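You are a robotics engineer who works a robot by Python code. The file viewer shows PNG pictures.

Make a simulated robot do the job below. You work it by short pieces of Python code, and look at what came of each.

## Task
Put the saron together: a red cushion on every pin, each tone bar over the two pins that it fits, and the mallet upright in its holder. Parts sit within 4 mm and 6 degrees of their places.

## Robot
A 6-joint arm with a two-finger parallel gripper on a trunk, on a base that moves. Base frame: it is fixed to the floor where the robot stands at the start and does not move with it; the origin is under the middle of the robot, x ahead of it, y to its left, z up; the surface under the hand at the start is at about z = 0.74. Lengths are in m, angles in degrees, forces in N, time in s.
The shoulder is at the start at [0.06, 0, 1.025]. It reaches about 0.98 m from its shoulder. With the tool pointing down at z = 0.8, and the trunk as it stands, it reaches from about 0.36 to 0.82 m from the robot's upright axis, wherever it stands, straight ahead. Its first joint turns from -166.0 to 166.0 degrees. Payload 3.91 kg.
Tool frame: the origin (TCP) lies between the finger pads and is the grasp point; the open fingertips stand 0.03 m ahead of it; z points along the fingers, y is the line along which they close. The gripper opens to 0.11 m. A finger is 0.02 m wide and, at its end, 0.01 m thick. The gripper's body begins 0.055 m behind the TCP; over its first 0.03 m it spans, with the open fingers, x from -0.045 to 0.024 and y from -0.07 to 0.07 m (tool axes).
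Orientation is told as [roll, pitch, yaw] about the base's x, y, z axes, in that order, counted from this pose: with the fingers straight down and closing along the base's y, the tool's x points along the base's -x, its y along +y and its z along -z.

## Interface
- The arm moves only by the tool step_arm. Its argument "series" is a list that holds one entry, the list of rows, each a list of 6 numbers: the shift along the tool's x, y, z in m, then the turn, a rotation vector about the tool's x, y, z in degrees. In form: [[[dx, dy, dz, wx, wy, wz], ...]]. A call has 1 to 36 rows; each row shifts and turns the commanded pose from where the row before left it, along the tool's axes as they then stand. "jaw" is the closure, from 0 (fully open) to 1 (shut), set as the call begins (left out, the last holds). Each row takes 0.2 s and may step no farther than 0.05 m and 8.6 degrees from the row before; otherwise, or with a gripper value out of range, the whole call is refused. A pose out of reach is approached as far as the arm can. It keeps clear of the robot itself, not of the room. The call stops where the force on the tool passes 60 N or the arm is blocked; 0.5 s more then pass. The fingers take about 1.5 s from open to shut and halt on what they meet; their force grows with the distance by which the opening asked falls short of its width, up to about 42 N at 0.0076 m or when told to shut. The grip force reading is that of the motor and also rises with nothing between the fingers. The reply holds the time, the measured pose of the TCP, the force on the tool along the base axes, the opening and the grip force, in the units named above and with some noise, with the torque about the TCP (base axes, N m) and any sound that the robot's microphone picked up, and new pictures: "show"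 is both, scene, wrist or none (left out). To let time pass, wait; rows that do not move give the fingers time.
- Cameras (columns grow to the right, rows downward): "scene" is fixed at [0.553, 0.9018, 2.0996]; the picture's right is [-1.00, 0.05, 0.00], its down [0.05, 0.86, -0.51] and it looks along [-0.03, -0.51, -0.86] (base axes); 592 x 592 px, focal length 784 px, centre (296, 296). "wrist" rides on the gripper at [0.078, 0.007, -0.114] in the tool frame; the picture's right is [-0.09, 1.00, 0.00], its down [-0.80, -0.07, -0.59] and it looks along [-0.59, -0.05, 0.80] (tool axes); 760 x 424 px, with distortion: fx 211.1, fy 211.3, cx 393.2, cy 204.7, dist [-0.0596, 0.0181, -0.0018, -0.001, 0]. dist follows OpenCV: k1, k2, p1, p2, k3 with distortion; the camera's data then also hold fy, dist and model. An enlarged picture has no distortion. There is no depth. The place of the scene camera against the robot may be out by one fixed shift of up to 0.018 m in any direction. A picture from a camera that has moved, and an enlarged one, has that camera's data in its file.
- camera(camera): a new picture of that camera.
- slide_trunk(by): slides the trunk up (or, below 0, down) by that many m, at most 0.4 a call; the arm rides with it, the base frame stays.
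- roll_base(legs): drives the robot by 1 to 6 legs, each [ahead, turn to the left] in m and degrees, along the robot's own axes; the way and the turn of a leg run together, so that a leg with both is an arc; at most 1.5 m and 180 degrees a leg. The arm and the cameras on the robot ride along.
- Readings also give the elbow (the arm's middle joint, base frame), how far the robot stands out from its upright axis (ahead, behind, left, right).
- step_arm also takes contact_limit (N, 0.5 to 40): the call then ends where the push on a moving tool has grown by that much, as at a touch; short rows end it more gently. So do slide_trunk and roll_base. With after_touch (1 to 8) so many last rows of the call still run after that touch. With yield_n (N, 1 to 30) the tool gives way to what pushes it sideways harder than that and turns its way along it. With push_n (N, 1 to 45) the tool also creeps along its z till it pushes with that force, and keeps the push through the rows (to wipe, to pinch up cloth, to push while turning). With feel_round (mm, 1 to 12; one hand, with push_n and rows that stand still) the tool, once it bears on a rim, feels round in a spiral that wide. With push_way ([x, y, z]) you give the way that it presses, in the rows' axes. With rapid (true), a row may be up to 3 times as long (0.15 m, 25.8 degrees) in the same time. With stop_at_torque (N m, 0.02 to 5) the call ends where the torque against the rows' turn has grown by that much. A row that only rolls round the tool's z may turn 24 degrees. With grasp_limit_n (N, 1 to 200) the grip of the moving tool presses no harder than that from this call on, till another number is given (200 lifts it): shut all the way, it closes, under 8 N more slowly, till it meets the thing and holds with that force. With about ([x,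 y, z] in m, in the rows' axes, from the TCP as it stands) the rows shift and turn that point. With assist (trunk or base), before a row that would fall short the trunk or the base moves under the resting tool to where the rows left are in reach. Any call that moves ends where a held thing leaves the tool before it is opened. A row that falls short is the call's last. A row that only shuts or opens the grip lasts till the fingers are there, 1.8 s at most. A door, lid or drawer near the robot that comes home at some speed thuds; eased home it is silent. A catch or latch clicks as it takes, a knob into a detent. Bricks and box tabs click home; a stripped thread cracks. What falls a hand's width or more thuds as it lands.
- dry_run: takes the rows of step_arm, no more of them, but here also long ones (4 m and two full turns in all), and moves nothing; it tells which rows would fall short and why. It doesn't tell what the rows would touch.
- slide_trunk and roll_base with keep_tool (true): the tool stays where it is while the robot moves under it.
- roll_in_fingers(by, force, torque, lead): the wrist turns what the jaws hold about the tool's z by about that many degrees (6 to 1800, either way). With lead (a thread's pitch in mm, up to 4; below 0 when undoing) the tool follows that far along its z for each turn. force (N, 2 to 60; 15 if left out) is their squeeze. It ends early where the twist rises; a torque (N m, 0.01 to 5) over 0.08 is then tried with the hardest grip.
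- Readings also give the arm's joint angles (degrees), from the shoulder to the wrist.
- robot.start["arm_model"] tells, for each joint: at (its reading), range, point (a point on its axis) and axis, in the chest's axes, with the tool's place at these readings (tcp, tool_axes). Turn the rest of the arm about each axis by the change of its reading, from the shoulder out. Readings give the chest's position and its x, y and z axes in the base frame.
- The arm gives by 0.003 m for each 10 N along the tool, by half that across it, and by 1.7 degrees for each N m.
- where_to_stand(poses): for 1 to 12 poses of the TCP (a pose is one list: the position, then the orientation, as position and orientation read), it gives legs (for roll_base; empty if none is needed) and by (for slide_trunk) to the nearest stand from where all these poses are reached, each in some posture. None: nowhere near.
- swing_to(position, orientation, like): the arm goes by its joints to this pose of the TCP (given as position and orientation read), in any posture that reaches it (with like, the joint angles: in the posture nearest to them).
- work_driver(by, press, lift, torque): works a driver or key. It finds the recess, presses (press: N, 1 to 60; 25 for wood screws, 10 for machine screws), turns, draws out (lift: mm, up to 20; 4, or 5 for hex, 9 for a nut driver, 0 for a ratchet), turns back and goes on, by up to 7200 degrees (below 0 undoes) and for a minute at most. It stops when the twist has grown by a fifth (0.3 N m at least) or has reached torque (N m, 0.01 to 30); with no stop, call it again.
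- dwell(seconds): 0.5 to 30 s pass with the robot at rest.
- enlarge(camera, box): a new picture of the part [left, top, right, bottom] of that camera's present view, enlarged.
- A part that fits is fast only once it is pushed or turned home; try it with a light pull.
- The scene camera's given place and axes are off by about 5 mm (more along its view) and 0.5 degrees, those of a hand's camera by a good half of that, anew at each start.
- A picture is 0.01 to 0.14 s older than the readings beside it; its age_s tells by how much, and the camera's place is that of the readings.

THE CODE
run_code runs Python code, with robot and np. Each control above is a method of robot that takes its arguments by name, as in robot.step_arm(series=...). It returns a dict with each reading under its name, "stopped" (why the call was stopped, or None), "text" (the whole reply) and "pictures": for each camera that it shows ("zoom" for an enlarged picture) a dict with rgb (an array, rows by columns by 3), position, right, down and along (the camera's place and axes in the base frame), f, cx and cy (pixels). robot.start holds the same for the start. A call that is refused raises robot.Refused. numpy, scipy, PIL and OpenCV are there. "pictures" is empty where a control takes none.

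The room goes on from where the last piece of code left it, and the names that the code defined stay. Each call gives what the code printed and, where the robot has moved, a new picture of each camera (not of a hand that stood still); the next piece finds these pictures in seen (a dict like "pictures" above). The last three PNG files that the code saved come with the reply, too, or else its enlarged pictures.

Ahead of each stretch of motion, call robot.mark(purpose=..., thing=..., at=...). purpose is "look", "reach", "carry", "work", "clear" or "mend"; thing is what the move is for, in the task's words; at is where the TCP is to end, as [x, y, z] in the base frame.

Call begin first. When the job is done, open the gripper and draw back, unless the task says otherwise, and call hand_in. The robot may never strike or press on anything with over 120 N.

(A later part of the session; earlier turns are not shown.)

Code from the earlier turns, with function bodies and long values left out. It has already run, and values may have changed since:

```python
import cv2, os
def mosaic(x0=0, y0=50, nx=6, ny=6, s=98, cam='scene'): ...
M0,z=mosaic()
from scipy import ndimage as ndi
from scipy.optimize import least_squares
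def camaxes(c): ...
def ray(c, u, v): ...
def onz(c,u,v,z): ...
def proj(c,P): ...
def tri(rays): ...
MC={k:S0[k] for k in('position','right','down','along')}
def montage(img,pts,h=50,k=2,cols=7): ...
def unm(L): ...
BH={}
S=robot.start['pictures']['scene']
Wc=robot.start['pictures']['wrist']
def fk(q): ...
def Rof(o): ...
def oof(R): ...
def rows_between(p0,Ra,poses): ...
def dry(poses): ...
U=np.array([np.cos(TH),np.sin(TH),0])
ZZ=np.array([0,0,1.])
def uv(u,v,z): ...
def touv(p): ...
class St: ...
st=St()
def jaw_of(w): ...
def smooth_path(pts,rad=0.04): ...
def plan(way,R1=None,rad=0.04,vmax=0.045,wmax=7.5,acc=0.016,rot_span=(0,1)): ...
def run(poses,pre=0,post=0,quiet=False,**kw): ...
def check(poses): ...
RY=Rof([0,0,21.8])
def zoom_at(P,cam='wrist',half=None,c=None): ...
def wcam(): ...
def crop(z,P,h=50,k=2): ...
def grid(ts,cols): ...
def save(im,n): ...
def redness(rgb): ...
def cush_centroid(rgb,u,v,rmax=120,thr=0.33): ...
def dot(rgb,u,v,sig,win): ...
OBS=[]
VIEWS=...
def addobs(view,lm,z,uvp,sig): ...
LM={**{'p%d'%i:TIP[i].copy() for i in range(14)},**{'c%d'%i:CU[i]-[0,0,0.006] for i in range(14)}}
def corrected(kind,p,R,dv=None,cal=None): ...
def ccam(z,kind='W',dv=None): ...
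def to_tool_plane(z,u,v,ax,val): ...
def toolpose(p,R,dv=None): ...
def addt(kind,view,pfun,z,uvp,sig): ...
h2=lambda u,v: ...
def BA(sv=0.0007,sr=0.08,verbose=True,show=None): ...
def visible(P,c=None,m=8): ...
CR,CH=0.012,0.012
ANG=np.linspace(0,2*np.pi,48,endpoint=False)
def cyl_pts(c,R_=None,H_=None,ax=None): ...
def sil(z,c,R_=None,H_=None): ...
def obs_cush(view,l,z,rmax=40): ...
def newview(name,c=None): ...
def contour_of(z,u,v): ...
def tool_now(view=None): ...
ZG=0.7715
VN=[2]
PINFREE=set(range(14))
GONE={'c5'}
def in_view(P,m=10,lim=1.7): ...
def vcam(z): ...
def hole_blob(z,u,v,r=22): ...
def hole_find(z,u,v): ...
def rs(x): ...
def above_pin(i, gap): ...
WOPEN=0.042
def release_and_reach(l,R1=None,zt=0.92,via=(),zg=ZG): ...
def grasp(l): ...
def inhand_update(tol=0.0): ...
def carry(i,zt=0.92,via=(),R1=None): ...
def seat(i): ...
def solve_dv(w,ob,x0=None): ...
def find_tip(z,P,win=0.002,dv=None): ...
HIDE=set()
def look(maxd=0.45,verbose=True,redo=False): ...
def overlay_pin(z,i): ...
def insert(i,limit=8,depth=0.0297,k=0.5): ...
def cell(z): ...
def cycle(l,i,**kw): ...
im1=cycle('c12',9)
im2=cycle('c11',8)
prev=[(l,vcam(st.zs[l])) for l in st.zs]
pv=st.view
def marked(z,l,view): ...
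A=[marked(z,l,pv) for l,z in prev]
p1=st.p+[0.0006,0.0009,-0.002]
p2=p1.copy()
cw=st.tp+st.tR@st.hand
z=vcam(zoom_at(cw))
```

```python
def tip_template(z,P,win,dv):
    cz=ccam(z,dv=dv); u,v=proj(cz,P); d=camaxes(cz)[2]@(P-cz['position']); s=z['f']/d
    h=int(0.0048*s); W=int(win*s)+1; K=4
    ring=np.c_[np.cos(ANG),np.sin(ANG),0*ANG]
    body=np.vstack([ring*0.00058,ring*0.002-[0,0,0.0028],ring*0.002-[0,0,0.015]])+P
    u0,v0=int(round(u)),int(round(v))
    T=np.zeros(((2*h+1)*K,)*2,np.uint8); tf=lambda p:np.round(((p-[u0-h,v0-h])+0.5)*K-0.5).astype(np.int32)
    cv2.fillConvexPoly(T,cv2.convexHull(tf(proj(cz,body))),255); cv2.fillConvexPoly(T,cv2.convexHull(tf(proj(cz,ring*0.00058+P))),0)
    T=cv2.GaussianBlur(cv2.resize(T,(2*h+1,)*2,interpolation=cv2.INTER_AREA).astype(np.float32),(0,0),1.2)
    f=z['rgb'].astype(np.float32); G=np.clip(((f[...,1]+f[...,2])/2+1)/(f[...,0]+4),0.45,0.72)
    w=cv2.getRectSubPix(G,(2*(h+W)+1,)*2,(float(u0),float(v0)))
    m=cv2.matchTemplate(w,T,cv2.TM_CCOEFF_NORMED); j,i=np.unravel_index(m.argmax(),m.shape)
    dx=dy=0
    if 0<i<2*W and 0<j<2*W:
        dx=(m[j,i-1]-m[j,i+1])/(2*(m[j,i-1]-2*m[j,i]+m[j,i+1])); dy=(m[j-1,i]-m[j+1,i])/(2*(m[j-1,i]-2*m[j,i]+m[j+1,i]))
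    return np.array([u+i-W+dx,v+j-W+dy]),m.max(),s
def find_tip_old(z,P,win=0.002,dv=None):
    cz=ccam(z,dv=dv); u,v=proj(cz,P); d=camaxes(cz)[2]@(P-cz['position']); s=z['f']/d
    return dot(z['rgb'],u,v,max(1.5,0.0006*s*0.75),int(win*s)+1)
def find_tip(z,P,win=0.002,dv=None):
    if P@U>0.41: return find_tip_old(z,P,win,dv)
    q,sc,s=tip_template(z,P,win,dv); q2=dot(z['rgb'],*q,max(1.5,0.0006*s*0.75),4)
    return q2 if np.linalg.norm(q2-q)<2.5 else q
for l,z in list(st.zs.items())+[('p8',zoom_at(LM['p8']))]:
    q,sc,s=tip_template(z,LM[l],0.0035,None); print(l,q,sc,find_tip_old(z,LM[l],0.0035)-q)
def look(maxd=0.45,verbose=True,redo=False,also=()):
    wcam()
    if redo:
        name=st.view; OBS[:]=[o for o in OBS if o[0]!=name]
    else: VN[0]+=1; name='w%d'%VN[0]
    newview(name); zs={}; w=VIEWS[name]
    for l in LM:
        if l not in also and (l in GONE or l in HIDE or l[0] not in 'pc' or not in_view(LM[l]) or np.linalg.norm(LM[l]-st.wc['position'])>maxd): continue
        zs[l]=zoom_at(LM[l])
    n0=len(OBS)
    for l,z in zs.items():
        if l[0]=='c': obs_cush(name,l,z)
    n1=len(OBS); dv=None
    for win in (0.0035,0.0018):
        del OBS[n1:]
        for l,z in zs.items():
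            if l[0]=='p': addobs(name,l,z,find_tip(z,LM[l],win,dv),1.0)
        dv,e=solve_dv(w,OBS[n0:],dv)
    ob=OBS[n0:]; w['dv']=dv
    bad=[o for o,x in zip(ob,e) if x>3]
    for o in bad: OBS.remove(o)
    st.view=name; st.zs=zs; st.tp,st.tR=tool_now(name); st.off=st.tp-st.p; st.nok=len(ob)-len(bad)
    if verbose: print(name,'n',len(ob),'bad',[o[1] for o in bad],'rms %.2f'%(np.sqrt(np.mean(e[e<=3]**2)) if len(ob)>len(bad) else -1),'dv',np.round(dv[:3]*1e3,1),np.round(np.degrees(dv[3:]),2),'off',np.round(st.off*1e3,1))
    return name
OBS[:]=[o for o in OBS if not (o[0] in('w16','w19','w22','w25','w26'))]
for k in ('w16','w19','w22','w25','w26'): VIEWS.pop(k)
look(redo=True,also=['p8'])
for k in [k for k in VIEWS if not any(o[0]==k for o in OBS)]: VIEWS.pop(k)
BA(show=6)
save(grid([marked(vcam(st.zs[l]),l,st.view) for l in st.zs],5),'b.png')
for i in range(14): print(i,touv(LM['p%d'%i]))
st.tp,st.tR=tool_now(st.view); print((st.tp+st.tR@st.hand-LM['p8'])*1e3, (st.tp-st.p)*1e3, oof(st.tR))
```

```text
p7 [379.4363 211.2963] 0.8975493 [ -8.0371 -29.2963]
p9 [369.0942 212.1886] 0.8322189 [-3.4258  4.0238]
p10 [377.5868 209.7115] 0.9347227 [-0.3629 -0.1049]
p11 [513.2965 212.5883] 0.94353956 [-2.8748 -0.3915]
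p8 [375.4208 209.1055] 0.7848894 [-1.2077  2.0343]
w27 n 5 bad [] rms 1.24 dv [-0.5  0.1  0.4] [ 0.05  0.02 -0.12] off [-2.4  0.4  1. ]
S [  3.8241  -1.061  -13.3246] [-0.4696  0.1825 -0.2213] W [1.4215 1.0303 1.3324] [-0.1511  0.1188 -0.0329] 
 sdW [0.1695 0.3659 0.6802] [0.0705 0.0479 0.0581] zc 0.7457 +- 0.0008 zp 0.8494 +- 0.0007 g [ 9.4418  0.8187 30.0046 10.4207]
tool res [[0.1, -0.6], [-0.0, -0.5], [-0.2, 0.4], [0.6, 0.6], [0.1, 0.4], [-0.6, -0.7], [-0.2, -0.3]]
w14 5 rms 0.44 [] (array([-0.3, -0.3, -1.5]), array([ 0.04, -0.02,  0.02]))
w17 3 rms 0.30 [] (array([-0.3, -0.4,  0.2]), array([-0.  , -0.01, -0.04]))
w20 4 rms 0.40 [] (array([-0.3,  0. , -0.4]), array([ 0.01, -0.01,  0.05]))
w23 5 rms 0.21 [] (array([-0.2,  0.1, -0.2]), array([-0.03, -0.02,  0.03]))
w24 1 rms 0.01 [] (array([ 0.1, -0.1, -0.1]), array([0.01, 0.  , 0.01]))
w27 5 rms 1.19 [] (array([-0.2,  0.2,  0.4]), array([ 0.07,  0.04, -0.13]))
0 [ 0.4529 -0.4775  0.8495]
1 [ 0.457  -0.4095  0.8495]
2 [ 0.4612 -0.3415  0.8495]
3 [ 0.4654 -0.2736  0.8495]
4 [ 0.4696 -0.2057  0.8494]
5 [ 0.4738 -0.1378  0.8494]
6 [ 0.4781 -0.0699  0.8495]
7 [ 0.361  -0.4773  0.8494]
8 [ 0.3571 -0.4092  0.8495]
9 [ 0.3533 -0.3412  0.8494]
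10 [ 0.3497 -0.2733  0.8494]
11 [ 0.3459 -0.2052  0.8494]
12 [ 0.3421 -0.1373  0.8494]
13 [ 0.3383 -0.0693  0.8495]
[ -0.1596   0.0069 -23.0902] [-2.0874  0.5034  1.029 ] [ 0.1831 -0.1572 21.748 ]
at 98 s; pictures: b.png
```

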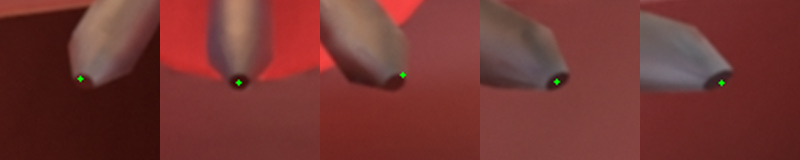

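```python
def find_tip(z,P,win=0.002,dv=None):
    if P@U>0.41: return find_tip_old(z,P,win,dv)
    q,sc,s=tip_template(z,P,win,dv); q2=dot(z['rgb'],*q,max(1.5,0.0006*s*0.75),6)
    g=ndi.gaussian_filter(z['rgb'].astype(float).mean(2),1.0); cz=ccam(z,dv=dv); dirn=proj(cz,P+[0,0,0.001])-proj(cz,P); dirn/=np.linalg.norm(dirn)
    a=ndi.map_coordinates(g,[[q2[1]],[q2[0]]],order=1)[0]; b=q2+dirn*0.0012*s; b=ndi.map_coordinates(g,[[b[1]],[b[0]]],order=1)[0]
    return q2 if (np.linalg.norm(q2-q)<7 and a<0.9*b) else q
look(redo=True,also=['p8'])
zG=vcam(robot.enlarge(camera='wrist',box=[130,100,330,211])['pictures']['zoom']); save(cv2.resize(zG['rgb'],None,fx=2,fy=2),'a.png')
save(cv2.resize(M0[450:950,1200:1800],None,fx=2,fy=2),'b.png')
```

```text
w27 n 5 bad [] rms 0.64 dv [-0.4  0.3  0.5] [ 0.05  0.02 -0.09] off [-2.3  0.5  1.1]
at 98 s; pictures: a.png, b.png
```

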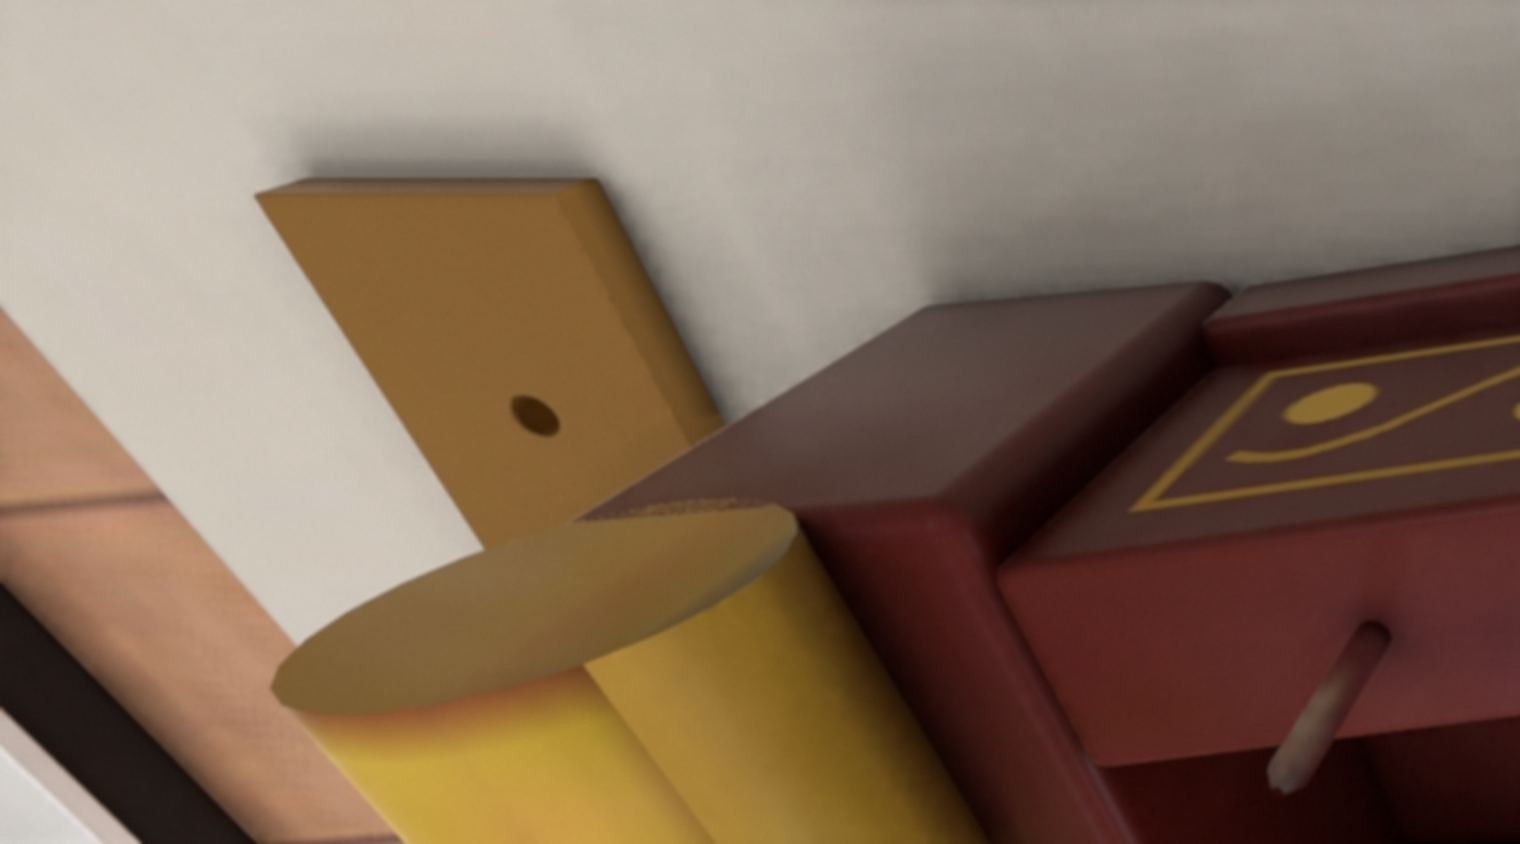

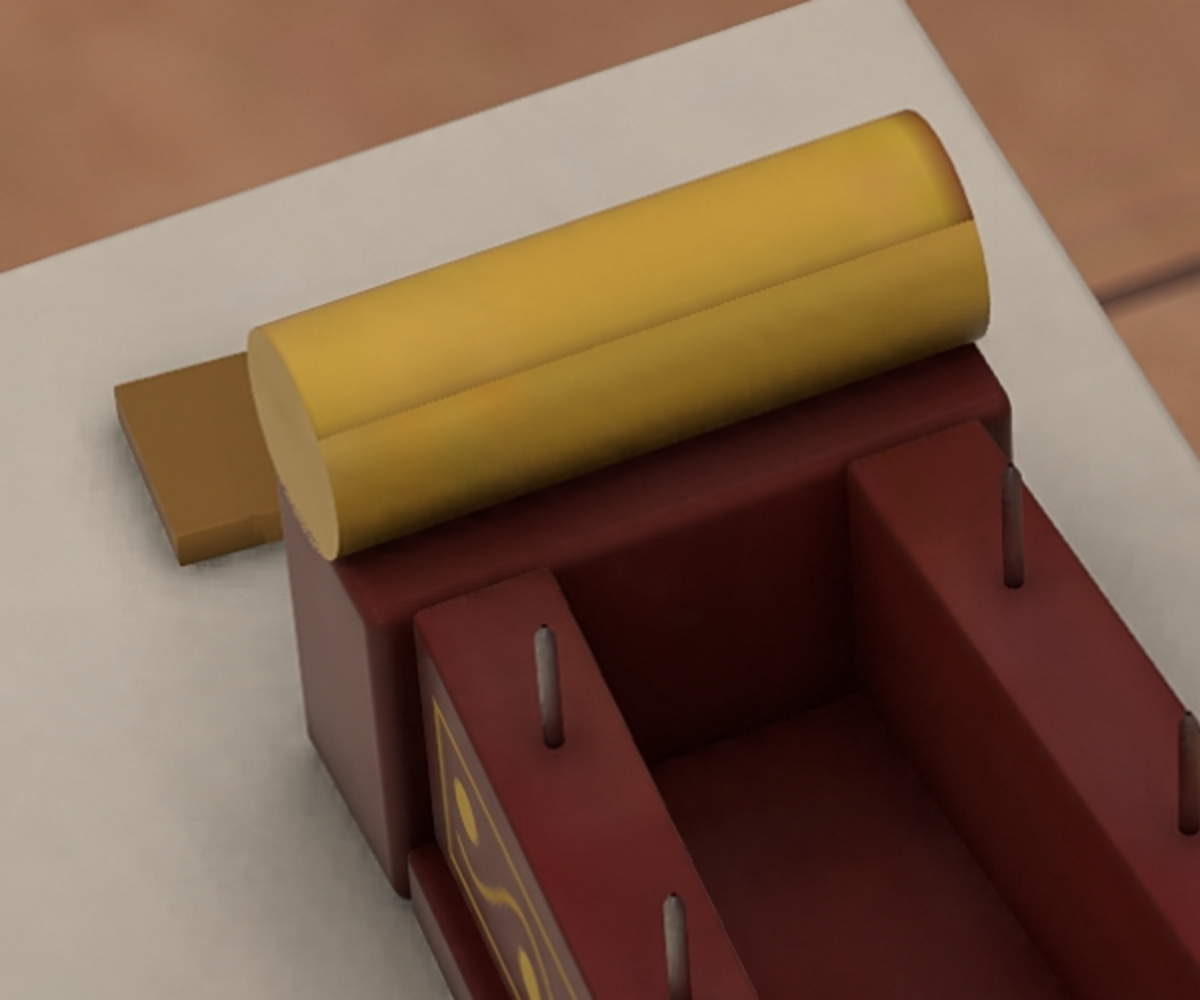

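```python
SC=ccam(MC,'S'); ZT=0.7397
def onu(c,u,v,uu):
    o,d=ray(c,u,v); return o+d*(uu-o@U)/(d@U)
mb=lambda x,y:(1200+(x-.5)/2,450+(y-.5)/2)
print('G bottom corners',touv(onz(zG,*h2(305,178),ZT)),touv(onz(zG,*h2(597,179),ZT)),touv(onz(zG,*h2(724,424),ZT)))
b=onz(zG,*h2(305,178),ZT); print('top',touv(tri([ray(zG,*h2(255,195)),(b,ZZ)])[0]))
b=onz(zG,*h2(597,179),ZT); print('top',touv(tri([ray(zG,*h2(557,196)),(b,ZZ)])[0]))
print('hole',touv(onz(zG,*h2(535,415),ZT+0.009)))
b=onz(SC,*mb(181,566),ZT); print('far bottom',touv(b),touv(tri([ray(SC,*mb(178,537)),(b,ZZ)])[0]),touv(onz(SC,*mb(115,387),ZT+0.009)))
print('block',touv(onz(zG,*h2(930,307),ZT)),touv(onz(zG,*h2(1215,284),ZT)),touv(onz(SC,*mb(309,738),ZT)),touv(onz(SC,*mb(402,897),ZT)))
ub=touv(onz(zG,*h2(930,307),ZT))[0]
for q in [(272,688),(330,716),(480,700),(585,665),(720,595),(797,520),(750,500),(600,518),(480,551),(350,605),(577,520)]: print('scroll',touv(onu(zG,*h2(*q),ub)))
ub=touv(onz(SC,*mb(309,738),ZT))[0]
for q in [(258,328),(248,345),(290,365),(320,440),(338,520),(333,560),(280,490),(370,622)]: print('scroll S',touv(onu(SC,*mb(*q),ub)))
for n,p in {'tabNR':(548,147),'tabFR':(93,299),'tabNL':(1133,1060),'tabFL':(425,1180),'case1':(652,688),'case2':(816,620)}.items(): print(n,touv(onz(SC,p[0]*3,p[1]*3,ZT)))
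```

```text
G bottom corners [ 0.3165 -0.647   0.7397] [ 0.3204 -0.605   0.7397] [ 0.3578 -0.6084  0.7397]
top [ 0.3166 -0.647   0.7478]
top [ 0.3205 -0.605   0.7477]
hole [ 0.3508 -0.6282  0.7487]
far bottom [ 0.4767 -0.6193  0.7397] [ 0.4766 -0.6193  0.7477] [ 0.4731 -0.6606  0.7487]
block [ 0.3427 -0.5663  0.7397] [ 0.3431 -0.5217  0.7397] [ 0.471  -0.5672  0.7397] [ 0.4703 -0.5223  0.7397]
scroll [ 0.3427 -0.571   0.846 ]
scroll [ 0.3427 -0.5591  0.8524]
scroll [ 0.3427 -0.5451  0.8516]
scroll [ 0.3427 -0.5389  0.8464]
scroll [ 0.3427 -0.5344  0.8337]
scroll [ 0.3427 -0.5375  0.8164]
scroll [ 0.3427 -0.5476  0.8095]
scroll [ 0.3427 -0.5646  0.811 ]
scroll [ 0.3427 -0.5737  0.8175]
scroll [ 0.3427 -0.5788  0.8288]
scroll [ 0.3427 -0.5673  0.811 ]
scroll S [ 0.471  -0.5686  0.8478]
scroll S [ 0.471  -0.5761  0.8367]
scroll S [ 0.471  -0.5519  0.8538]
scroll S [ 0.471  -0.5391  0.8466]
scroll S [ 0.471  -0.5337  0.8311]
scroll S [ 0.471  -0.5394  0.8152]
scroll S [ 0.471  -0.5669  0.8075]
scroll S [ 0.471  -0.5214  0.8162]
tabNR [ 0.2856 -0.7063  0.7397]
tabFR [ 0.859  -0.7064  0.7397]
tabNL [0.2826 0.5186 0.7397]
tabFL [0.8734 0.3509 0.7397]
case1 [0.4992 0.0179 0.7397]
case2 [0.3157 0.0191 0.7397]
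at 98 s; pictures: none, as the robot has not moved
```

```python
PINFREE.discard(8); FF=np.array([-0.002,0.0007,0.0012])
RL=Rof([0,-7,21.8])
release_and_reach('c13',R1=RL,zg=ZG+0.0005); z1=grasp('c13'); z2=carry(7); o2=overlay_pin(z2,7)
save(np.hstack([z1['rgb'][:,210:550],o2[:,210:550]]),'a.png')
save(grid([marked(vcam(st.zs[l]),l,st.view) for l in st.zs],5),'b.png')
```

```text
t 104.2 cmd [0.5903 0.5706 0.7713] pos [0.5882, 0.5695, 0.7707] ori [-0.1, -7.0, 21.7] F [-0.1, -0.3, 0.1] w 0.0418 gf 0.0 stop None
t 106.0 cmd [0.5903 0.5706 0.7713] pos [0.5885, 0.5695, 0.7729] ori [0.0, -7.0, 21.7] F [0.1, -0.7, -0.2] w 0.0196 gf 20.6 stop None
w28 n 0 bad [] rms -1.00 dv [0. 0. 0.] [0. 0. 0.] off [-1.2 -0.7  1.7]
in hand [-0.92  0.15 27.56] was [ 0.26  0.   27.41] r 18.0 e 0.94
t 111.8 cmd [ 0.5105 -0.3115  0.8905] pos [0.5092, -0.3125, 0.8914] ori [0.0, -7.1, 21.7] F [-0.1, 0.1, 0.2] w 0.0197 gf 20.5 stop None
w29 n 3 bad [] rms 0.25 dv [ 0.7 -0.1 -0.2] [0.01 0.02 0.03] off [-2.9 -0.5  1. ]
in hand [-1.09  0.02 27.58] was [-0.92  0.15 27.56] r 18.5 e 1.00
err [-0.8 -1.3 14.8]
at 112 s; pictures: scene, wrist, a.png, b.png
```

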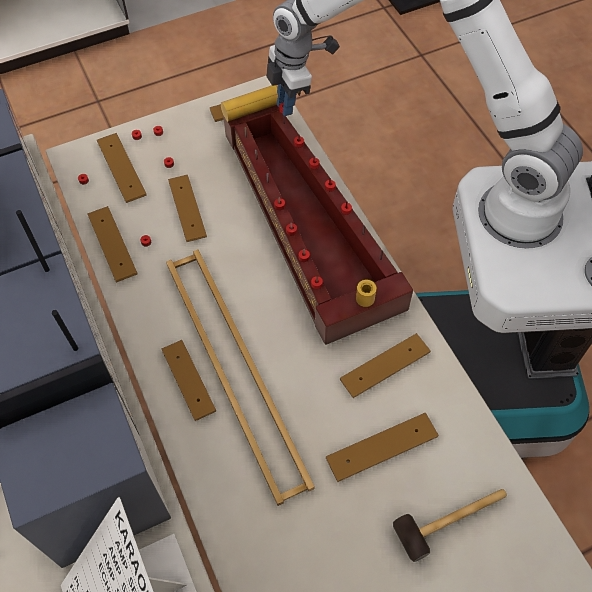

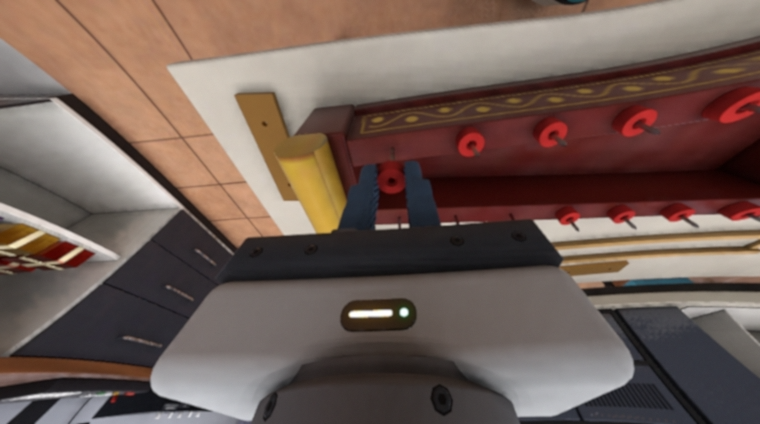

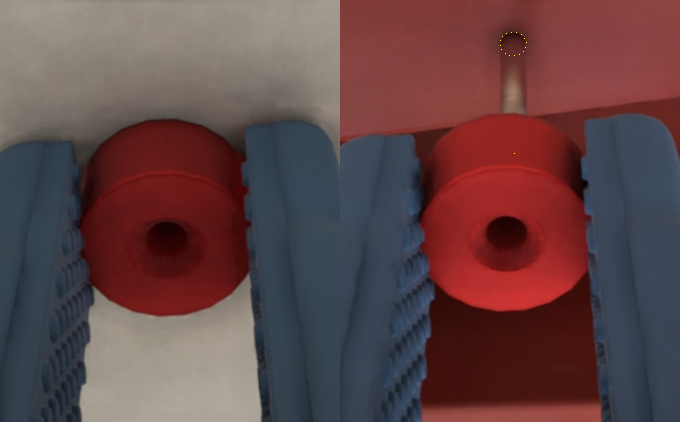

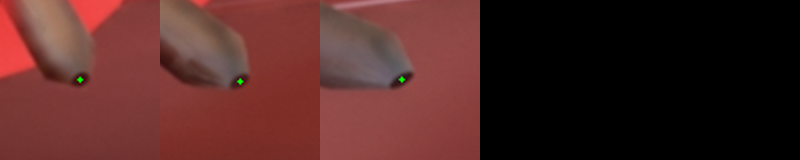

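```python
zG2=vcam(robot.enlarge(camera='wrist',box=[190,85,400,215])['pictures']['zoom'])
def seat(i,k=0.6):
    assert np.linalg.norm(st.err[:2])<0.004
    r=insert(i,limit=11,k=k); assert r['stopped'] is None
    look(also=['p%d'%i]); cw=st.tp+st.tR@st.hand; z=vcam(zoom_at(cw)); print('seated err',np.round((cw-LM['p%d'%i])*1e3,1),'bottom z %.4f'%(cw[2]-CH/2))
    assert cw[2]-CH/2<0.823 and np.linalg.norm(r['force'])<9
    PINFREE.discard(i); return z
za=seat(7,0.75); save(za['rgb'],'a.png')
zc_=ccam(robot.enlarge(camera='scene',box=[392,150,592,350])['pictures']['zoom'],'S'); save(zc_['rgb'],'b.png')
zb_=ccam(robot.enlarge(camera='scene',box=[392,290,592,490])['pictures']['zoom'],'S'); save(zb_['rgb'],'c.png')
```

```text
t 114.0 cmd [ 0.5111 -0.3106  0.8519] pos [0.5092, -0.3125, 0.8526] ori [0.0, -7.0, 21.7] F [0.1, -0.5, 1.0] w 0.0197 gf 20.0 stop None
w30 n 4 bad [] rms 0.51 dv [-0.7  0.6  0.5] [ 0.02  0.01 -0.05] off [-2.  -0.1  0.1]
seated err [  0.7   0.2 -24.7] bottom z 0.8188
at 114 s; pictures: scene, wrist, a.png, b.png, c.png
```

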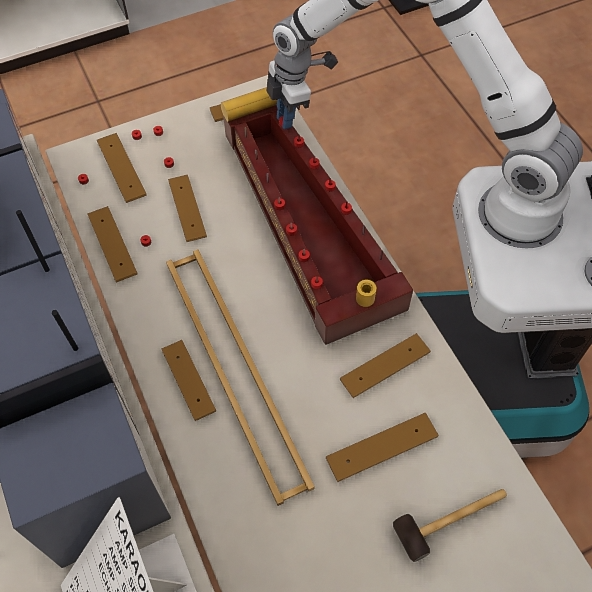

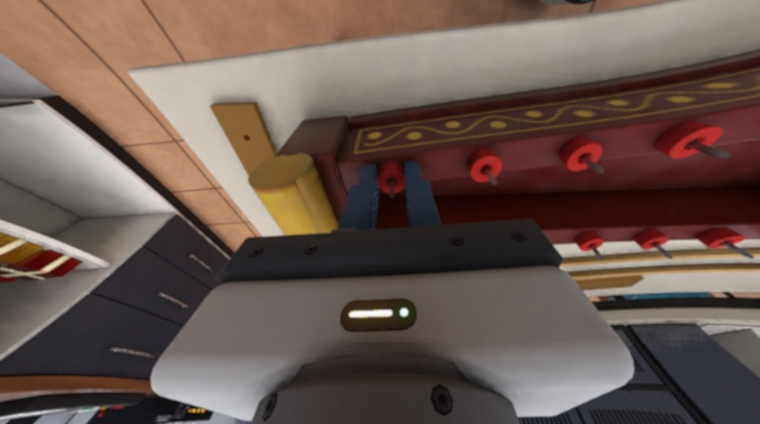

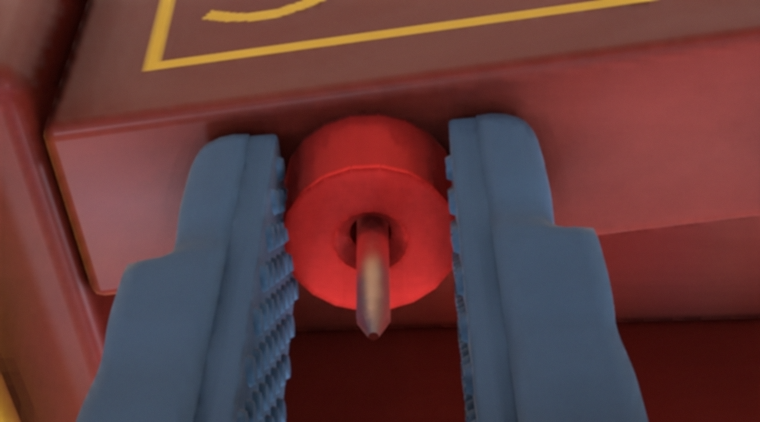

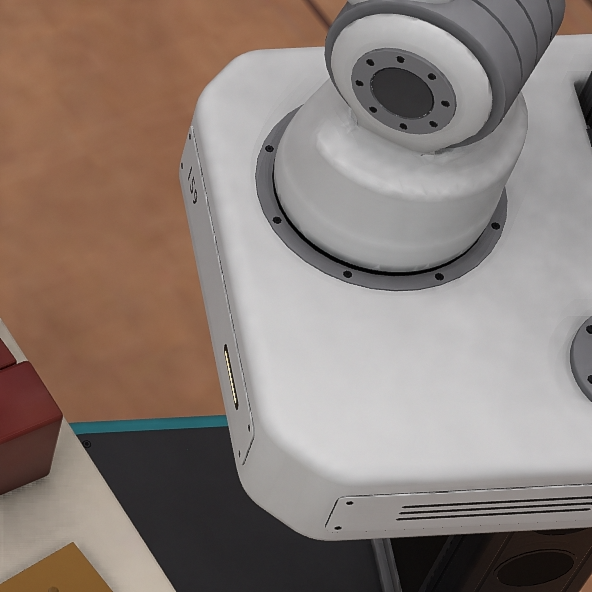

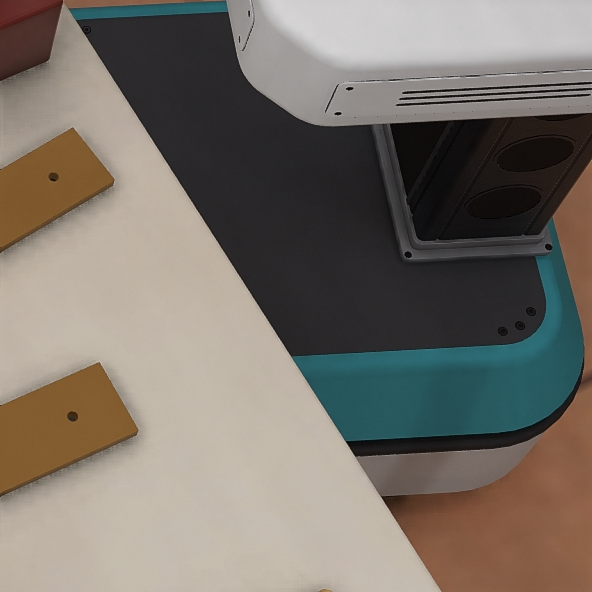

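```python
# flange ring centre -> height of the chest top
ring=[(257,170),(277,236),(395,291),(470,270),(507,207),(290,112),(262,145),(330,276)]
for zz in (0.84,0.85,0.864,0.875):
    P=np.array([onz(zc_,*q,zz)[:2] for q in ring]); s=least_squares(lambda x:np.linalg.norm(P-x[:2],axis=1)-x[2],[0.06,0,0.08]); print(zz,s.x)
for q in [(245,50),(200,95),(192,130),(256,440),(290,468),(350,487),(590,475),(590,36)]: print(q,onz(zc_,*q,0.858))
print('left bottom',[onz(zc_,330,540,z) for z in (0.76,0.78,0.80)])
print('front bottom',[onz(zc_,238,478,z) for z in (0.76,0.78,0.80)],[onz(zc_,179,175,z) for z in (0.76,0.78,0.80)])
print('leg',touv(onz(ccam(Wc),347,118,0.0)),touv(onz(ccam(Wc),344,135,0.0)))
for l in ('c0','c1','c2','c3','c4'): print(l,touv(LM[l]))
for k in BH:
    P=[onz(SC,*p,ZT+0.008) for p in BH[k]]; d=P[1]-P[0]; print(k,touv((P[0]+P[1])/2),np.linalg.norm(d),np.degrees(np.arctan2(d[1],d[0])))
print([round(float(np.linalg.norm(LM['p%d'%i]-LM['p%d'%(i+7)])),4) for i in range(7)])
```

```text
0.84 [ 0.0503 -0.0172  0.0844]
0.85 [ 0.0543 -0.0099  0.0837]
0.864 [0.0598 0.0003 0.0828]
0.875 [0.0641 0.0083 0.0821]
(245, 50) [ 0.1271 -0.1283  0.858 ]
(200, 95) [ 0.1649 -0.0905  0.858 ]
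(192, 130) [ 0.1753 -0.0606  0.858 ]
(256, 440) [0.175  0.1854 0.858 ]
(290, 468) [0.1574 0.2067 0.858 ]
(350, 487) [0.1229 0.2224 0.858 ]
(590, 475) [-0.0274  0.2227  0.858 ]
(590, 36) [-0.1154 -0.1263  0.858 ]
left bottom [array([0.1105, 0.2077, 0.76  ]), array([0.117 , 0.2181, 0.78  ]), array([0.1235, 0.2285, 0.8   ])]
front bottom [array([0.1629, 0.1575, 0.76  ]), array([0.1686, 0.1686, 0.78  ]), array([0.1743, 0.1797, 0.8   ])] [array([ 0.1621, -0.096 ,  0.76  ]), array([ 0.1679, -0.0811,  0.78  ]), array([ 0.1736, -0.0663,  0.8   ])]
leg [ 0.3429 -0.6474  0.    ] [ 0.4129 -0.7148  0.    ]
c0 [ 0.6078 -0.645   0.7457]
c1 [ 0.6573 -0.6548  0.7457]
c2 [ 0.6187 -0.5445  0.7457]
c3 [ 0.8083 -0.5811  0.7457]
c4 [ 0.7379 -0.3628  0.7457]
A [ 0.7206 -0.5803  0.7477] 0.13190032831069878 112.81658450278235
B [ 0.6268 -0.4098  0.7477] 0.10808317090986483 104.20634580027223
C [ 0.805  -0.3891  0.7477] 0.12397281318882898 112.11337796143887
D [ 0.7719 -0.0243  0.7477] 0.09994535458657498 113.54496573841116
E [0.4164 0.1093 0.7477] 0.11601937426876445 -151.2173480685771
F [0.4998 0.2518 0.7477] 0.14003344092178707 -158.90417100306925
[0.0919, 0.0999, 0.1079, 0.1157, 0.1237, 0.1318, 0.1398]
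at 114 s; pictures: none, as the robot has not moved
```

```python
c=LM['c2']; robot.mark(purpose='reach',thing='red cushion',at=[float(c[0]),float(c[1]),0.772])
ps=plan([[*st.p[:2],0.935],uv(0.50,-0.505,0.935)],RY,rad=0.04,acc=0.014,rot_span=(0.3,1)); print(check(ps))
run(ps,pre=2,jaw=jaw_of(WOPEN)); look()
r=robot.roll_base(legs=[[0,-57.2],[0.35,0]],keep_tool=True); print(r['text']); st.last=r
```

```text
every row is in reach
t 116.8 cmd [ 0.6518 -0.2832  0.935 ] pos [0.6502, -0.2834, 0.9372] ori [0.1, 0.1, 21.7] F [0.8, -0.1, -0.1] w 0.0417 gf 0.1 stop None
w31 n 5 bad [] rms 0.34 dv [-0.4  0.5 -0.1] [-0.02 -0.04 -0.02] off [-2.4 -0.8  2.1]
time: 131.8
position: [0.6556, -0.2869, 0.9382]
orientation: [-0.3, 0.1, 22.4]
force: [0.1, -0.3, -0.2]
ft_torque: [-0.02, -0.02, 0.0]
width: 0.0417
grasp_force: 0.1
joint angles: [-57.3, 17.2, 0.0, 121.4, -0.4, 41.3, -23.5]
elbow: [0.381, -0.2798, 1.3995]
the trunk leant on something, up to 8 N
trunk travel left (down, up): [-0.45, 0.16]
robot x, y, heading: [0.1965, -0.2284, -58.5]
stands out: [0.351, 0.26, 0.42, 0.263]
chest position: [0.1957, -0.2243, 1.0251]
chest axes: [[0.5199, -0.8542, 0.0], [0.8542, 0.5199, -0.0001], [0.0001, 0.0001, 1.0]]
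stops so far: 1
stopped in leg 2: the robot was blocked (trunk on something outside, left, 0.82 m up); the commanded pose is now the measured one
at 132 s; pictures: scene, wrist, 356_zoom.png, 357_zoom.png, 358_zoom.png
```

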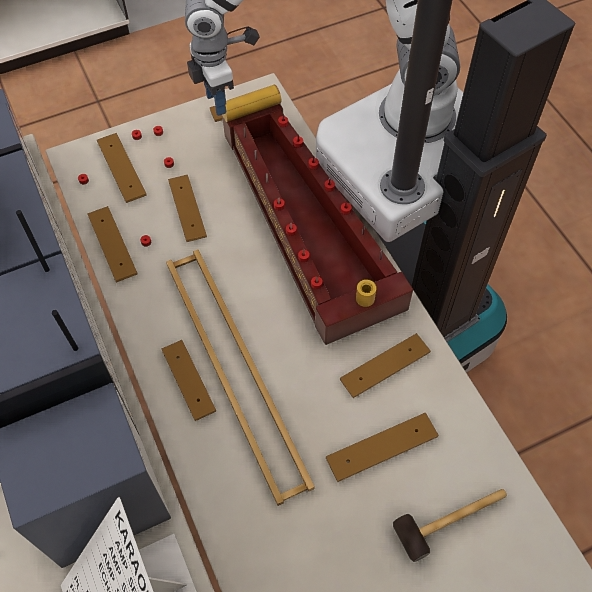

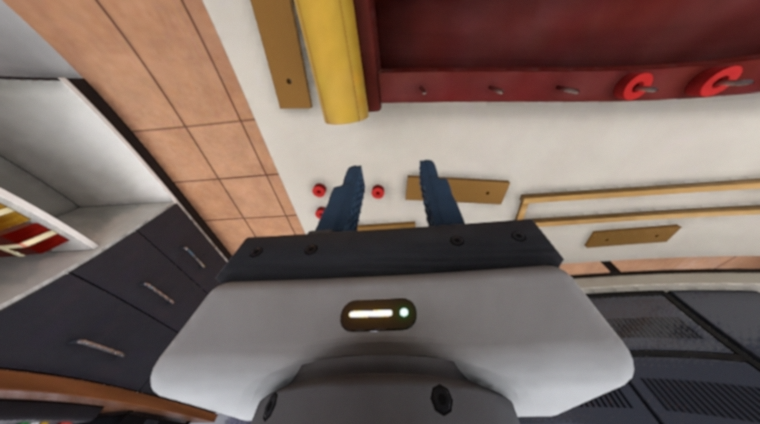

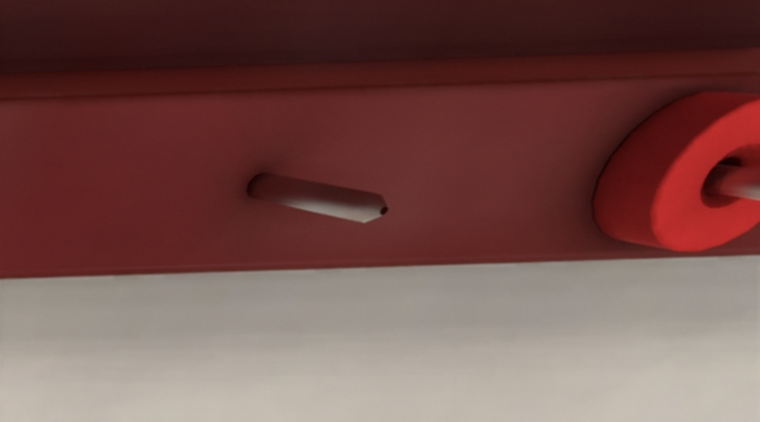

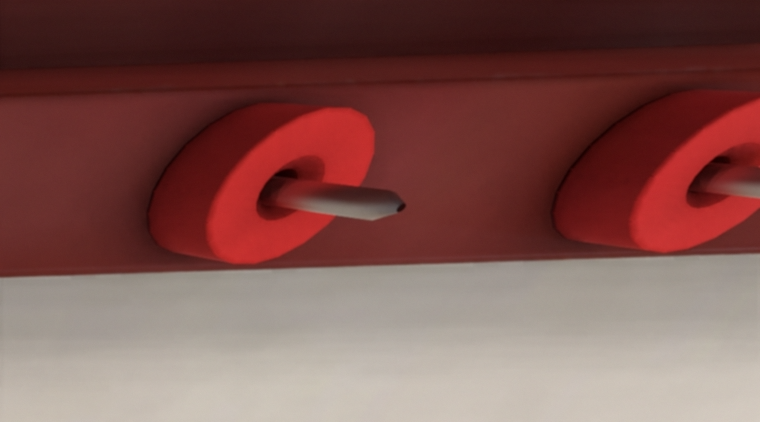

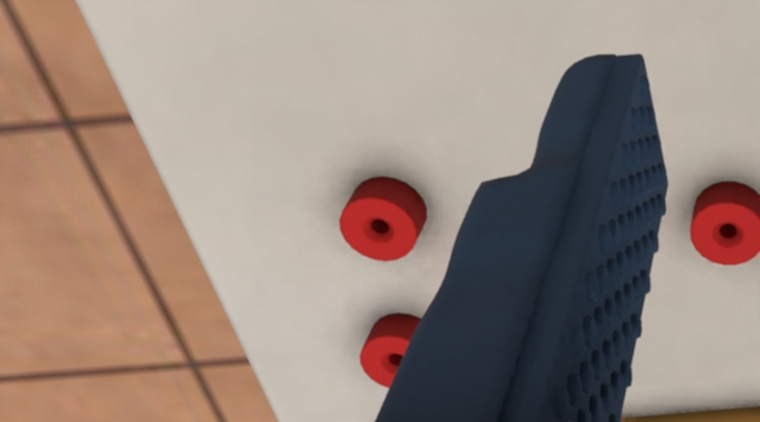

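```python
SC=ccam(MC,'S')
def scene_check(labels):
    out={};ims=[]
    for l in labels:
        z=ccam(zoom_at(LM[l],'scene'),'S'); u,v=proj(z,LM[l]); q=dot(z['rgb'],u,v,1.5,6) if l[0]=='p' else cush_centroid(z['rgb'],u,v,40)[:2]
        out[l]=onz(z,*q,LM[l][2])-LM[l]; ims.append(crop(z,LM[l],40,2))
    return out,ims
o,ims=scene_check(['p%d'%i for i in range(14)])
for l in o: print(l,np.round(touv(o[l])*1e3,1))
save(grid(ims,7),'a.png')
save(robot.enlarge(camera='scene',box=[270,90,470,290])['pictures']['zoom']['rgb'],'b.png')
print(touv(np.array([0.1957,-0.2243,0])))
```

```text
p0 [ 1.8 -0.2 -0. ]
p1 [ 1.6 -0.2 -0. ]
p2 [ 1.4 -0.2  0. ]
p3 [ 1.2 -0.1  0. ]
p4 [0.9 0.1 0. ]
p5 [ 0.6  0.1 -0. ]
p6 [0.4 0.1 0. ]
p7 [ 2.1 -0.3  0. ]
p8 [ 1.8 -0.2  0. ]
p9 [ 1.5 -0.5 -0. ]
p10 [ 1.1 -0.6  0. ]
p11 [ 0.7 -0.7  0. ]
p12 [ 0.6 -0.5 -0. ]
p13 [ 0.3 -0.3  0. ]
[ 0.0984 -0.2809  0.    ]
at 132 s; pictures: a.png, b.png
```

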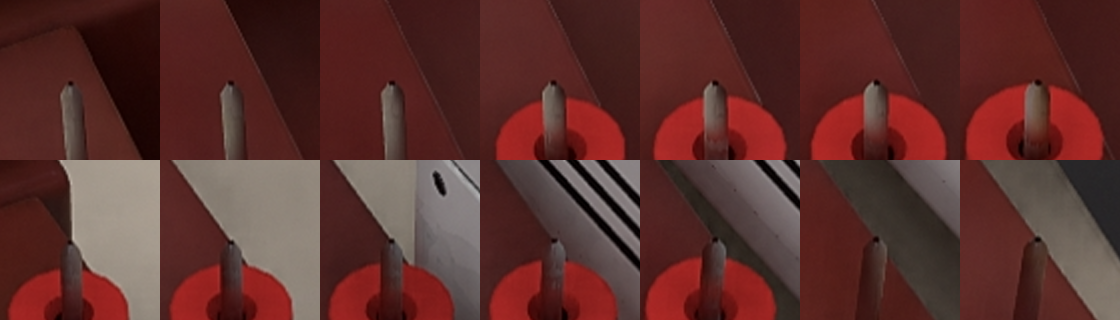

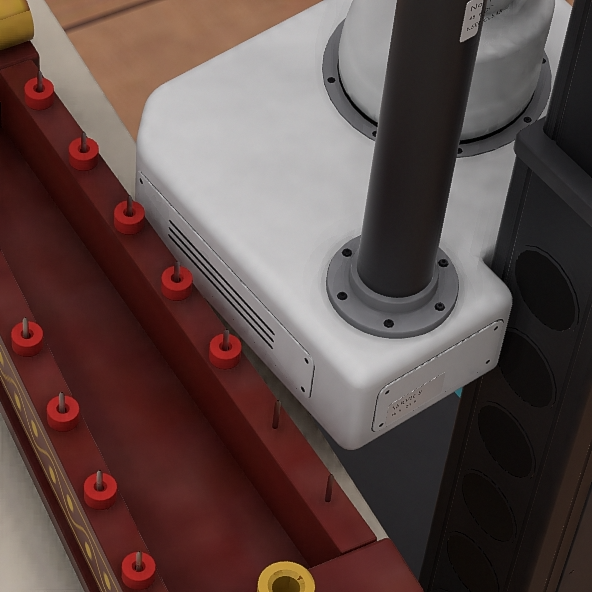

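```python
# rigid update of the pins (scene camera, differential to its first picture)
def scene_px(l):
    z=ccam(zoom_at(LM[l],'scene'),'S'); u,v=proj(z,LM[l]); q=dot(z['rgb'],u,v,1.5,7); return onz(z,*q,LM[l][2])
ref={}
for o_ in OBS:
    if o_[0]=='S' and o_[1][0]=='p': ref[o_[1]]=onz(SC,o_[2]*MC['f']+MC['cx']-.5,o_[3]*MC['f']+MC['cy']-.5,LM[o_[1]][2])
LM0={l:LM[l].copy() for l in LM}
def update_case(ids=range(14)):
    A=np.array([ref['p%d'%i][:2] for i in ids]); B=np.array([scene_px('p%d'%i)[:2] for i in ids]); c=A.mean(0)
    Rz=lambda a:np.array([[np.cos(a),-np.sin(a)],[np.sin(a),np.cos(a)]])
    s=least_squares(lambda x:(((A-c)@Rz(x[2]).T+c+x[:2]-B)/0.0002).ravel(),[0,0,0],x_scale=0.001,loss='cauchy'); x=s.x
    print('case shift',x[:2]*1e3,np.degrees(x[2]),'res',np.round(np.abs(s.fun.reshape(-1,2)).max(1)*0.2,1))
    for i in range(14): l='p%d'%i; LM[l]=np.r_[Rz(x[2])@(LM0[l][:2]-c)+c+x[:2],LM0[l][2]]
update_case()
st.p=np.array(r['position']); st.R=Rof(r['orientation'])
look(); print(oof(st.tR), st.tp)
def t_(name,p,o,h=0.06):
    p=np.array(p); print(name,'|',check([(np.r_[p[:2],0.92],Rof(o)),(p,Rof(o))])[:330])
for l in ('c0','c1','c2','c3','c4'): t_(l,[*LM[l][:2],0.772],[0,0,21.8])
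for i in (0,1,2,12,13): t_('p%d'%i,[*LM['p%d'%i][:2],0.852],[0,0,21.8])
for i in range(7): t_('pair%d'%i,[*((LM['p%d'%i]+LM['p%d'%(i+7)])/2)[:2],0.862],[0,0,21.8])
print('mast',onz(S,403,186,0.864))
```

```text
case shift [1.1334 0.2624] 0.23201403628340875 res [0.  0.  0.  0.1 0.1 0.1 0.2 0.1 0.2 0.1 0.2 0.3 0.1 0.1]
w32 n 5 bad [] rms 0.49 dv [ 0.2  0.8 -1.1] [ 0.01 -0.01 -0.04] off [-1.4  0.  -0.4]
[-0.2233  0.0949 22.2328] [ 0.6542 -0.2869  0.9378]
c0 | every row is in reach
c1 | every row is in reach
c2 | every row is in reach
c3 | every row is in reach
c4 | every row is in reach
p0 | every row is in reach
p1 | every row is in reach
p2 | every row is in reach
p12 | would fall short: row 1, 2 (row 1: the arm would meet the robot's body; short by 0.06 m and 0.0 degrees; no clear posture reaches the last pose from here; it does with the base -0.1 m ahead and 0.0 to the left and the trunk moved by -0.15; it does with the tool turned by [12.0, 28.0, 0.0] degrees about the base axes; with assist
p13 | would fall short: row 1, 2 (row 1: the arm would meet the robot's body; short by 0.115 m and 0.0 degrees; the last pose is in reach with the trunk moved by 0.15 m; with assist the robot looks for a place from which the rows are in reach)
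pair0 | every row is in reach
pair1 | every row is in reach
pair2 | every row is in reach
pair3 | every row is in reach
pair4 | every row is in reach
pair5 | would fall short: row 1, 2 (row 1: the arm would meet the robot's body; short by 0.02 m and 0.0 degrees; the last pose is in reach with the trunk moved by 0.15 m; with assist the robot looks for a place from which the rows are in reach)
pair6 | would fall short: row 1, 2 (row 1: the arm would meet the robot's body; short by 0.082 m and 0.0 degrees; the last pose is in reach with the trunk moved by 0.15 m; with assist the robot looks for a place from which the rows are in reach)
mast [ 0.2859 -0.0626  0.864 ]
at 132 s; pictures: scene, wrist, 393_zoom.png, 394_zoom.png, 395_zoom.png
```

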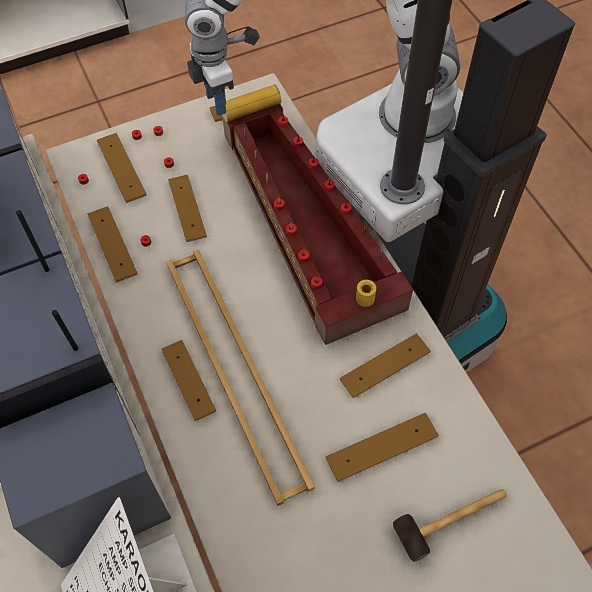

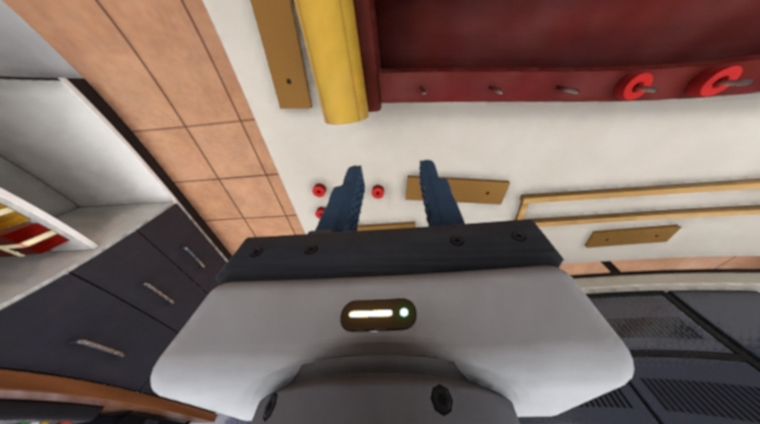

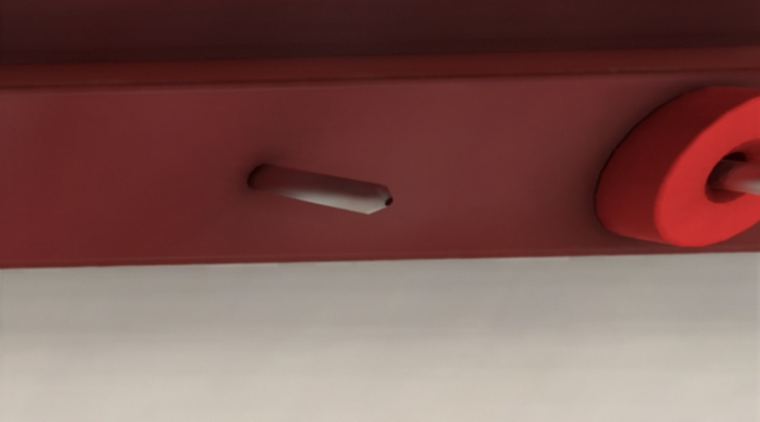

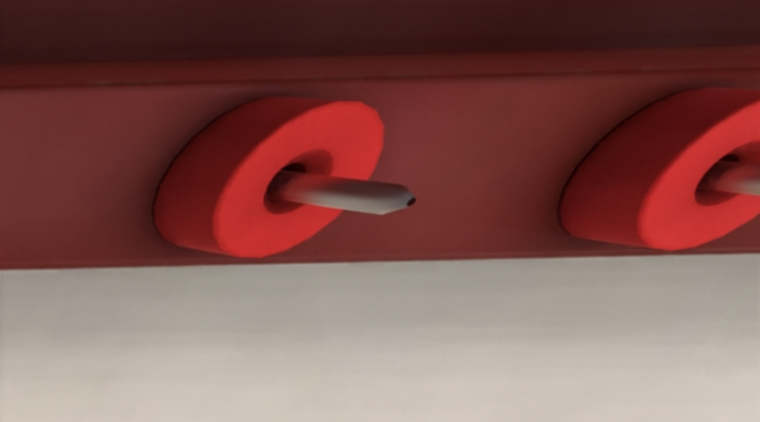

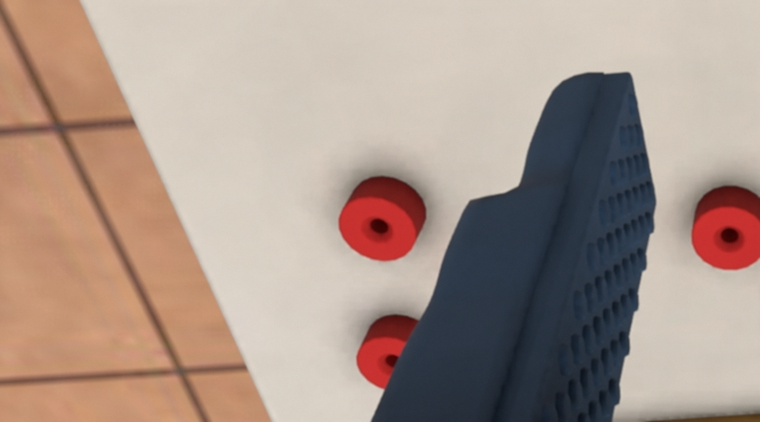

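```python
robot.mark(purpose='mend',thing='saron case',at=list(map(float,st.p)))
r=robot.slide_trunk(by=0.08,keep_tool=True); print(r['text']); st.last=r
look(); print(oof(st.tR), st.tp, st.p)
for l in ('c0','c1','c3'): t_(l,[*LM[l][:2],0.772],[0,0,21.8])
for i in (0,1,2): t_('p%d'%i,[*LM['p%d'%i][:2],0.852],[0,0,21.8])
update_case()
save(robot.enlarge(camera='scene',box=[270,70,470,270])['pictures']['zoom']['rgb'],'b.png')
```

```text
time: 133.8
position: [0.6556, -0.287, 0.9382]
orientation: [-0.3, 0.1, 22.4]
force: [-0.2, 1.0, -0.1]
ft_torque: [0.0, 0.02, 0.01]
width: 0.0417
grasp_force: 0.1
joint angles: [-57.3, 26.2, 0.0, 124.0, -0.5, 29.8, -23.3]
elbow: [0.4343, -0.2813, 1.4448]
trunk travel left (down, up): [-0.53, 0.08]
robot x, y, heading: [0.1965, -0.2284, -58.5]
stands out: [0.351, 0.26, 0.419, 0.263]
chest position: [0.1964, -0.2252, 1.102]
chest axes: [[0.5199, -0.8542, -0.0001], [0.8542, 0.5199, -0.0001], [0.0001, 0.0, 1.0]]
stops so far: 1
w33 n 5 bad [] rms 0.45 dv [ 0.2  0.9 -1. ] [ 0.02 -0.   -0.03] off [-1.5 -0.1 -0.4]
[-0.2303  0.0844 22.2197] [ 0.6541 -0.287   0.9378] [ 0.6556 -0.2869  0.9382]
c0 | every row is in reach
c1 | every row is in reach
c3 | every row is in reach
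p0 | every row is in reach
p1 | every row is in reach
p2 | every row is in reach
case shift [1.1103 0.2725] 0.22511049744125625 res [0.  0.1 0.1 0.1 0.1 0.1 0.1 0.1 0.2 0.1 0.2 0.1 0.  0.1]
at 134 s; pictures: scene, wrist, b.png
```

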